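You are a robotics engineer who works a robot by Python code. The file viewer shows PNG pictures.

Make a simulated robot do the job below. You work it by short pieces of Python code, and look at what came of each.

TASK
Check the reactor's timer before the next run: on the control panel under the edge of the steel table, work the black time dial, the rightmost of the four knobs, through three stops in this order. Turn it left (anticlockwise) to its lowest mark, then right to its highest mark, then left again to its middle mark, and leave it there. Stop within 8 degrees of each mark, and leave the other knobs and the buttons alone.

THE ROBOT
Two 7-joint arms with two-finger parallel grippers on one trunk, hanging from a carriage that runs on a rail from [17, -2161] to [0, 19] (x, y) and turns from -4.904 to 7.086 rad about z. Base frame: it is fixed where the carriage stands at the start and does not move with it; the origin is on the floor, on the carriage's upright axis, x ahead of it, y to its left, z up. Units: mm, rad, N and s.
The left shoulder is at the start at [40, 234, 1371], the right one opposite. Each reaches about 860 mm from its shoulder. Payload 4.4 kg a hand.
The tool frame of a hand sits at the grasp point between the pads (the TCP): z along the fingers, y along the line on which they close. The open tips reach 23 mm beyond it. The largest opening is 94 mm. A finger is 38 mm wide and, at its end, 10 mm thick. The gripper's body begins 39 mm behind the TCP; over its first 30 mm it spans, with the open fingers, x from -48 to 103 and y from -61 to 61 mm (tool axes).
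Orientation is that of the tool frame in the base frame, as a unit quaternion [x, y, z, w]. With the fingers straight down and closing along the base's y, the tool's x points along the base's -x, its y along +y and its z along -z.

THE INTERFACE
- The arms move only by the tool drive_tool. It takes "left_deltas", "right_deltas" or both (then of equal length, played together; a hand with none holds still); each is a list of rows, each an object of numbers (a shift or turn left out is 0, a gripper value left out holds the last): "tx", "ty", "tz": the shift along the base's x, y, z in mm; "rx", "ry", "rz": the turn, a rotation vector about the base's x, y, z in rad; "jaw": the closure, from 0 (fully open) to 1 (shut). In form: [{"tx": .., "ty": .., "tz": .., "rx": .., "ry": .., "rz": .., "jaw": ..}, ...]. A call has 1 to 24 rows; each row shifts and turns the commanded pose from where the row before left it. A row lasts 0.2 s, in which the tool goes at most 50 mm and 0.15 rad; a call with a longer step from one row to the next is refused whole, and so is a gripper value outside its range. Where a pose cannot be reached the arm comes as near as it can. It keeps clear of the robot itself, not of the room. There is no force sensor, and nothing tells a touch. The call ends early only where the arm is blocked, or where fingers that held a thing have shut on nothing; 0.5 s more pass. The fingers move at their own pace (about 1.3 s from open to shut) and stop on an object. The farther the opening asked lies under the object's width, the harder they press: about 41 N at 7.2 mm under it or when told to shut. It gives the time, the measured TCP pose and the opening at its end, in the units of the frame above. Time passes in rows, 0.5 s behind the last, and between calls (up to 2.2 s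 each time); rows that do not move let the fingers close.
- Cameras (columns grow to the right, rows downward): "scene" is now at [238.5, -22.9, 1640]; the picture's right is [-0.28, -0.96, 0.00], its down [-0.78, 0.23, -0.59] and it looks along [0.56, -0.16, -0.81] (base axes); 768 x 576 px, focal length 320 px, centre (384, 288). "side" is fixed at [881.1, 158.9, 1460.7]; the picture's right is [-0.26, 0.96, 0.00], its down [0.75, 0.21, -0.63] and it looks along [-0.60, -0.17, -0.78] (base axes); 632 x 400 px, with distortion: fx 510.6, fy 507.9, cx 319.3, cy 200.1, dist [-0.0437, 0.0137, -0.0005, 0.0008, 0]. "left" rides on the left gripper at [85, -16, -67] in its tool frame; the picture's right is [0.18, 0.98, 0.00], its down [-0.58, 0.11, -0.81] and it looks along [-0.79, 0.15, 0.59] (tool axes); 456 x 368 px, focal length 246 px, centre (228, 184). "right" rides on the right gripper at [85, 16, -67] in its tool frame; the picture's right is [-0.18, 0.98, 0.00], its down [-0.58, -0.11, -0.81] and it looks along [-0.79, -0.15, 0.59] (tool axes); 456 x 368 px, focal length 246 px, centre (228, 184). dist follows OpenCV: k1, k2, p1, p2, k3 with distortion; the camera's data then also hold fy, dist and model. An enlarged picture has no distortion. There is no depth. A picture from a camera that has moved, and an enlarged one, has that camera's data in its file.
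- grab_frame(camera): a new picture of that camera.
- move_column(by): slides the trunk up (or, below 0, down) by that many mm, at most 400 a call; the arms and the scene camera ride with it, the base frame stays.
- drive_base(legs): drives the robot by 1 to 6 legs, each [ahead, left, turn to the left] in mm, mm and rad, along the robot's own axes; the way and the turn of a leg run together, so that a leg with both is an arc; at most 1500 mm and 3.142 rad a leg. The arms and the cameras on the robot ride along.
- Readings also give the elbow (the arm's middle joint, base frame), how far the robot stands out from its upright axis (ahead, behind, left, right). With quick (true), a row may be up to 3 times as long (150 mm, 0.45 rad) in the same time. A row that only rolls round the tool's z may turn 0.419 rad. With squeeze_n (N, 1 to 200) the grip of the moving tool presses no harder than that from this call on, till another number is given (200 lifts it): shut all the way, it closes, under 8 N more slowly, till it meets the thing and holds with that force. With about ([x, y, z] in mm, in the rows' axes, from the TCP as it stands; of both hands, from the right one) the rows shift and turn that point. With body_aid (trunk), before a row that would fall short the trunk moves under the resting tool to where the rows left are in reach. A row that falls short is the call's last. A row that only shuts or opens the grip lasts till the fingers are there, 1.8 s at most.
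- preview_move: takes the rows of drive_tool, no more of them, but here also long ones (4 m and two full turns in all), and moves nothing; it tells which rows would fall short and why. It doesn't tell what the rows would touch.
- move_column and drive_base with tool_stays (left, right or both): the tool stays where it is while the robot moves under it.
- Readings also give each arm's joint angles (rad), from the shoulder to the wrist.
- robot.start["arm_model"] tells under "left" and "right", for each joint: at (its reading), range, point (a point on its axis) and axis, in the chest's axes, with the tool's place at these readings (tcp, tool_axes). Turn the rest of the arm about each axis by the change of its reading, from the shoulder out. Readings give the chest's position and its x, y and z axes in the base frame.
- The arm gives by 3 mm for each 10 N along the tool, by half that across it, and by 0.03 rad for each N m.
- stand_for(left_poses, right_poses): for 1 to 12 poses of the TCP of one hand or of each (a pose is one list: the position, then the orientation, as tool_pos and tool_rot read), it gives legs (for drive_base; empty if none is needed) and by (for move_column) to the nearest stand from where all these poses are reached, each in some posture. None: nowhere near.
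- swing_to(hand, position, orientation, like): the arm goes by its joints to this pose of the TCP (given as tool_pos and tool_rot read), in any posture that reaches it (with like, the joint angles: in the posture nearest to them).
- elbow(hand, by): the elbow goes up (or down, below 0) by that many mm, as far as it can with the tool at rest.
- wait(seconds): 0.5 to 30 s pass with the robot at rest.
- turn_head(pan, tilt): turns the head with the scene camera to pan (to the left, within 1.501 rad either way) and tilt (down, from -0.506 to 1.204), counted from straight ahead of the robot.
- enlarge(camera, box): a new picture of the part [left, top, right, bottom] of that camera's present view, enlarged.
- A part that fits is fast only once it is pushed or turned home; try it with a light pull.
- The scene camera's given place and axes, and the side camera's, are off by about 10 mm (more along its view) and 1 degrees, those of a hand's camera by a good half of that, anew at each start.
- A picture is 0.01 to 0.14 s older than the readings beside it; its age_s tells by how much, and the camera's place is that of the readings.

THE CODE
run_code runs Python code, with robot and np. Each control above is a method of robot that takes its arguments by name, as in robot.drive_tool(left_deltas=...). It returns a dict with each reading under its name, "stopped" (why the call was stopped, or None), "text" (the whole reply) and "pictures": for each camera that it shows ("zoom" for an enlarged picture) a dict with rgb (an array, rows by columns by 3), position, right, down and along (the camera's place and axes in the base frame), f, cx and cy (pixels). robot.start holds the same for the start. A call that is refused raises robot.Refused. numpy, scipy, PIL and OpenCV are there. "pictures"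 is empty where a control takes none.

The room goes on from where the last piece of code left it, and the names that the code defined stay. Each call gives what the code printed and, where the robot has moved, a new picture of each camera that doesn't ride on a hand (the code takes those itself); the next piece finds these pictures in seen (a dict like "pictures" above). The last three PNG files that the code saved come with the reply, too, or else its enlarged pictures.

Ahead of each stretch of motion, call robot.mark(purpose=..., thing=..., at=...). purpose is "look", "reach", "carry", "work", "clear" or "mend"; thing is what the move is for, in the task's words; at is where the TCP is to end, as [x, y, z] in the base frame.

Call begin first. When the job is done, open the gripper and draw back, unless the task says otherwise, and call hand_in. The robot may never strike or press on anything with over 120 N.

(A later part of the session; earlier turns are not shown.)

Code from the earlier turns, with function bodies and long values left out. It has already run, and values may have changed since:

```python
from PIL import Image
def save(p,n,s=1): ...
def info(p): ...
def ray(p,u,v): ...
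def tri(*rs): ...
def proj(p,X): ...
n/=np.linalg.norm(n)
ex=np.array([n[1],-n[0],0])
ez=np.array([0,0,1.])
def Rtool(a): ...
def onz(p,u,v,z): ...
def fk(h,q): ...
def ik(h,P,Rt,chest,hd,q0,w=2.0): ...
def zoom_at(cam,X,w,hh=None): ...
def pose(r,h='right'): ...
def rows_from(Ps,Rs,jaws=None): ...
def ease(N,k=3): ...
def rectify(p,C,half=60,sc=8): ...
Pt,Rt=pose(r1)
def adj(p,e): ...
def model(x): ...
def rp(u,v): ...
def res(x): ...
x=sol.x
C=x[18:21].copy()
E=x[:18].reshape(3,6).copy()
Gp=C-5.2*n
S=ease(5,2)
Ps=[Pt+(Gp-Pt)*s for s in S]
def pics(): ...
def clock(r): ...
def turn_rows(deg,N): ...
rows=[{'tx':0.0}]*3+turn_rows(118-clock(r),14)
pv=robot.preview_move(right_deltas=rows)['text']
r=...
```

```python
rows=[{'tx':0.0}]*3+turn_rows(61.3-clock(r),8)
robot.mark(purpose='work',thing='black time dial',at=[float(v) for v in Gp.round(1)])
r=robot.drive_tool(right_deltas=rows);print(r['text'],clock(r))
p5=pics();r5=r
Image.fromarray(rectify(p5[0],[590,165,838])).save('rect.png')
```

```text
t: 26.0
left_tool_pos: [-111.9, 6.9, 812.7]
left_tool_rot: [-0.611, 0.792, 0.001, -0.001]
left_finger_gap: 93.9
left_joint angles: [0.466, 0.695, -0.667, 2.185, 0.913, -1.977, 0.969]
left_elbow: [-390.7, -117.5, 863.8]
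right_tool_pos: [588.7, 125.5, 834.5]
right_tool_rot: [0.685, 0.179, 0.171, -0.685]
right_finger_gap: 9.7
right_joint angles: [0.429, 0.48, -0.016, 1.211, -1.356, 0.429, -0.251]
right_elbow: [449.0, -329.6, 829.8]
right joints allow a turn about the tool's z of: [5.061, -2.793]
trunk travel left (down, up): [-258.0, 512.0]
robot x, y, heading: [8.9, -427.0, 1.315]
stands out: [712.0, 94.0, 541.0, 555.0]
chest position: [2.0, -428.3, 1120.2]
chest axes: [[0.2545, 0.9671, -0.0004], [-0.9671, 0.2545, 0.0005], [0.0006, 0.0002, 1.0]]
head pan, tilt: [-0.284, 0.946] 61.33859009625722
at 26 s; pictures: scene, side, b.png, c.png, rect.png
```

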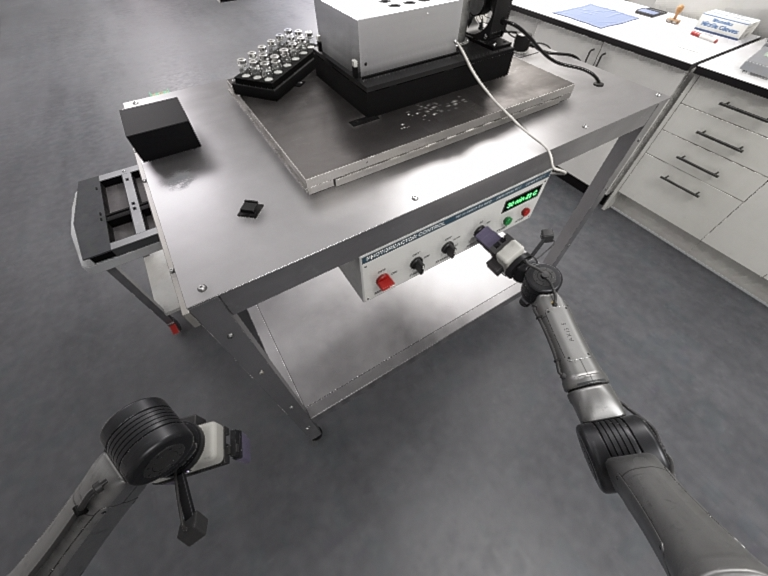

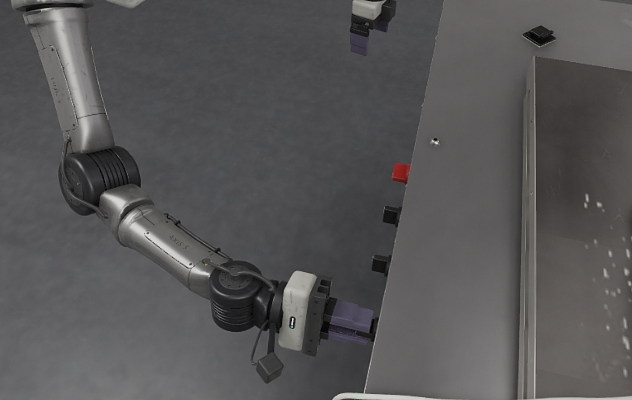

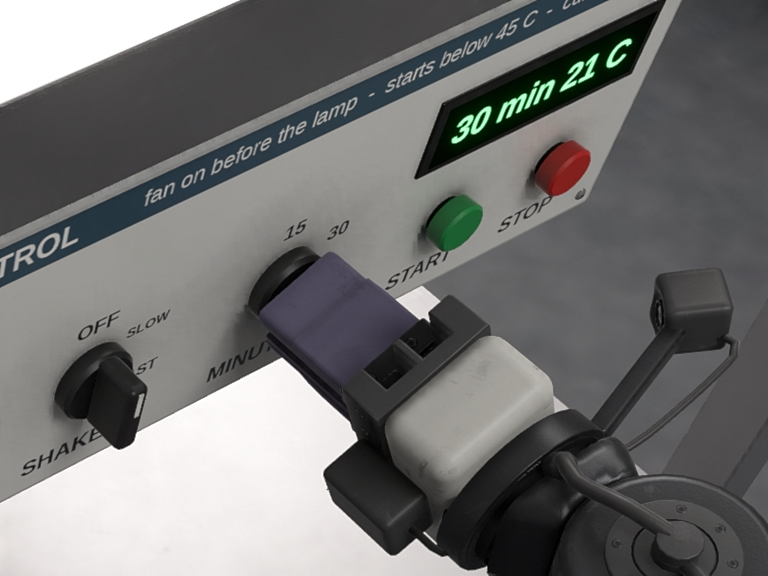

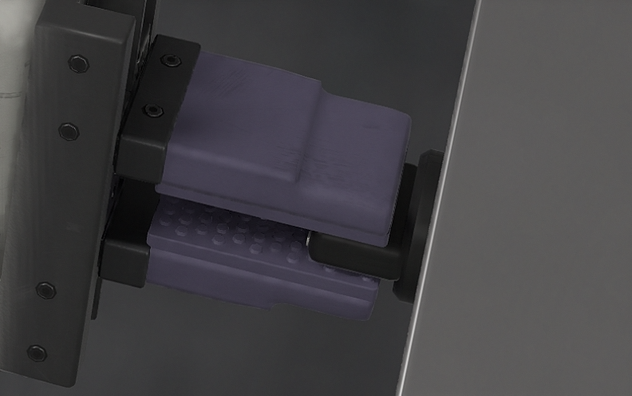

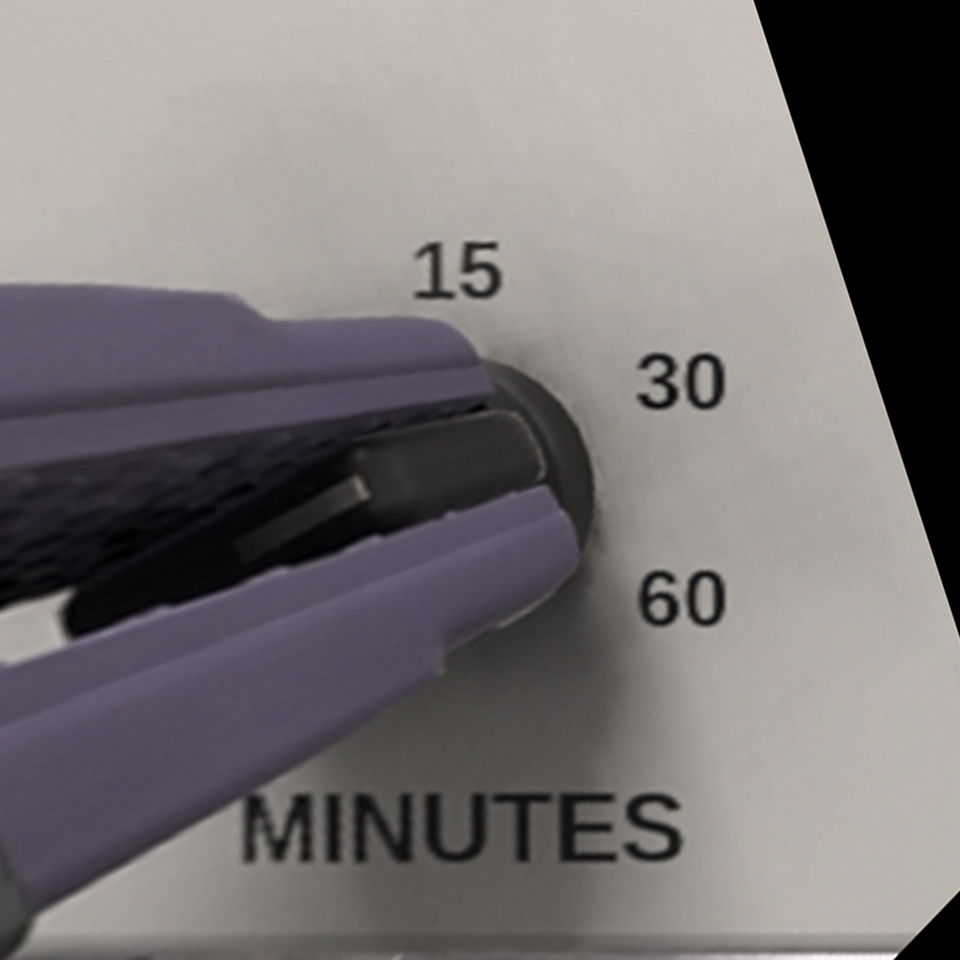

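```python
P0,R0=pose(r);S=ease(7,3);Pe=P0-125*n
robot.mark(purpose='clear',thing='black time dial',at=[float(v) for v in Pe.round(1)])
rows=[{'jaw':0.6}]+rows_from([P0+(Pe-P0)*s for s in S],[R0]*len(S),np.clip(0.6*(1-S),0,1))
r=robot.drive_tool(right_deltas=rows);print(r['text'])
f1=zoom_at('scene',[610,140,840],128);save(f1,'f1.png')
f2=zoom_at('scene',[480,150,850],220);save(f2,'f2.png')
Image.fromarray(rectify(adj(f1,E[2]),C)).save('rect.png')
```

```text
t: 28.7
left_tool_pos: [-109.6, 7.0, 811.7]
left_tool_rot: [-0.611, 0.792, 0.0, 0.0]
left_finger_gap: 93.9
left_joint angles: [0.466, 0.695, -0.667, 2.185, 0.913, -1.977, 0.969]
left_elbow: [-390.7, -117.5, 863.8]
right_tool_pos: [590.4, 1.0, 834.7]
right_tool_rot: [0.686, 0.181, 0.171, -0.684]
right_finger_gap: 93.4
right_joint angles: [0.051, 0.588, 0.152, 1.588, -1.356, 0.417, -0.11]
right_elbow: [456.6, -458.2, 813.5]
right joints allow a turn about the tool's z of: [5.236, -2.793]
trunk travel left (down, up): [-258.0, 512.0]
robot x, y, heading: [8.9, -427.0, 1.315]
stands out: [598.0, 94.0, 540.0, 588.0]
chest position: [3.1, -428.1, 1121.0]
chest axes: [[0.2545, 0.9671, 0.0001], [-0.9671, 0.2545, 0.0001], [0.0001, -0.0001, 1.0]]
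head pan, tilt: [-0.284, 0.946]
at 29 s; pictures: scene, side, f1.png, f2.png, rect.png
```

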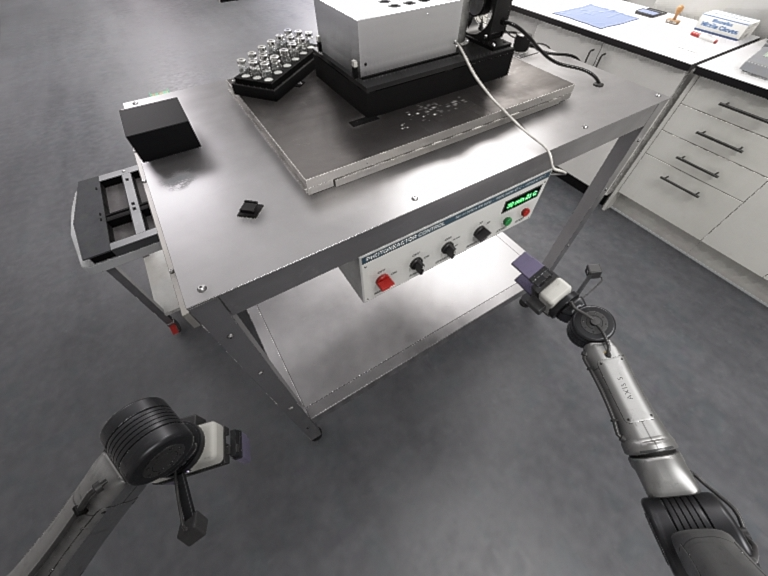

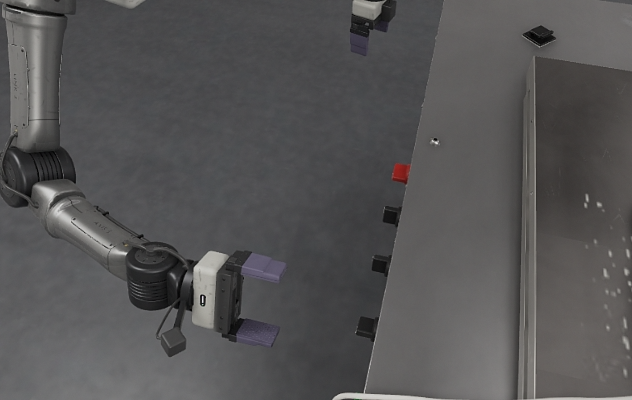

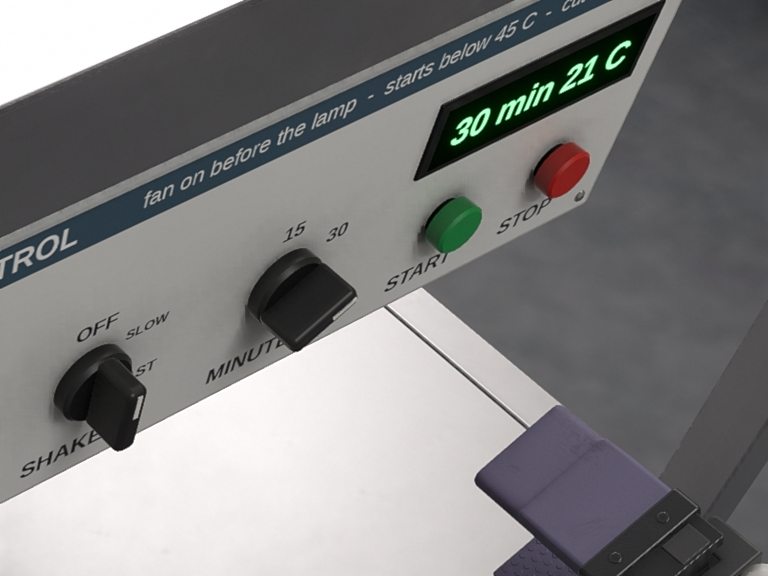

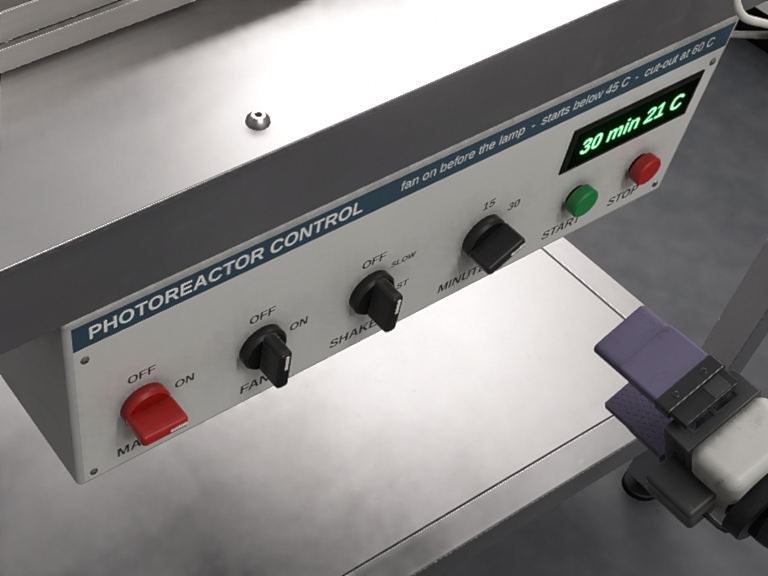

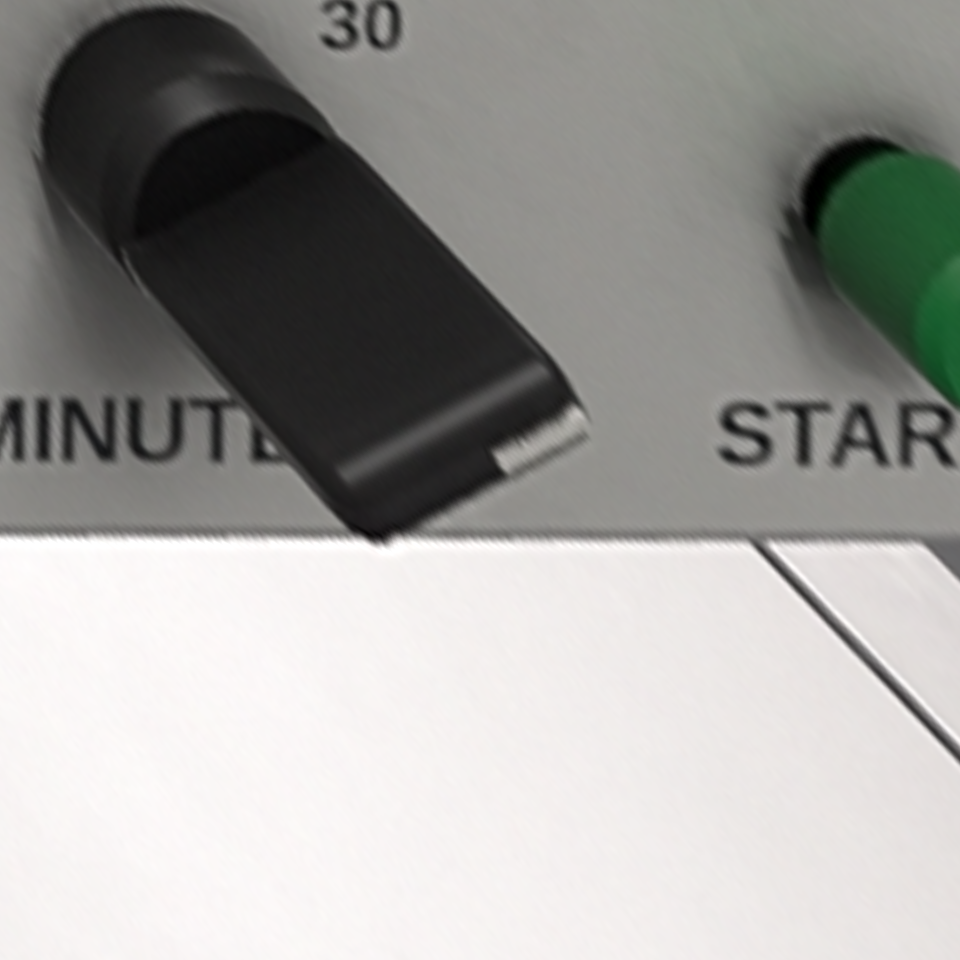

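Request:
hand_in()

```text
Handed in.
```

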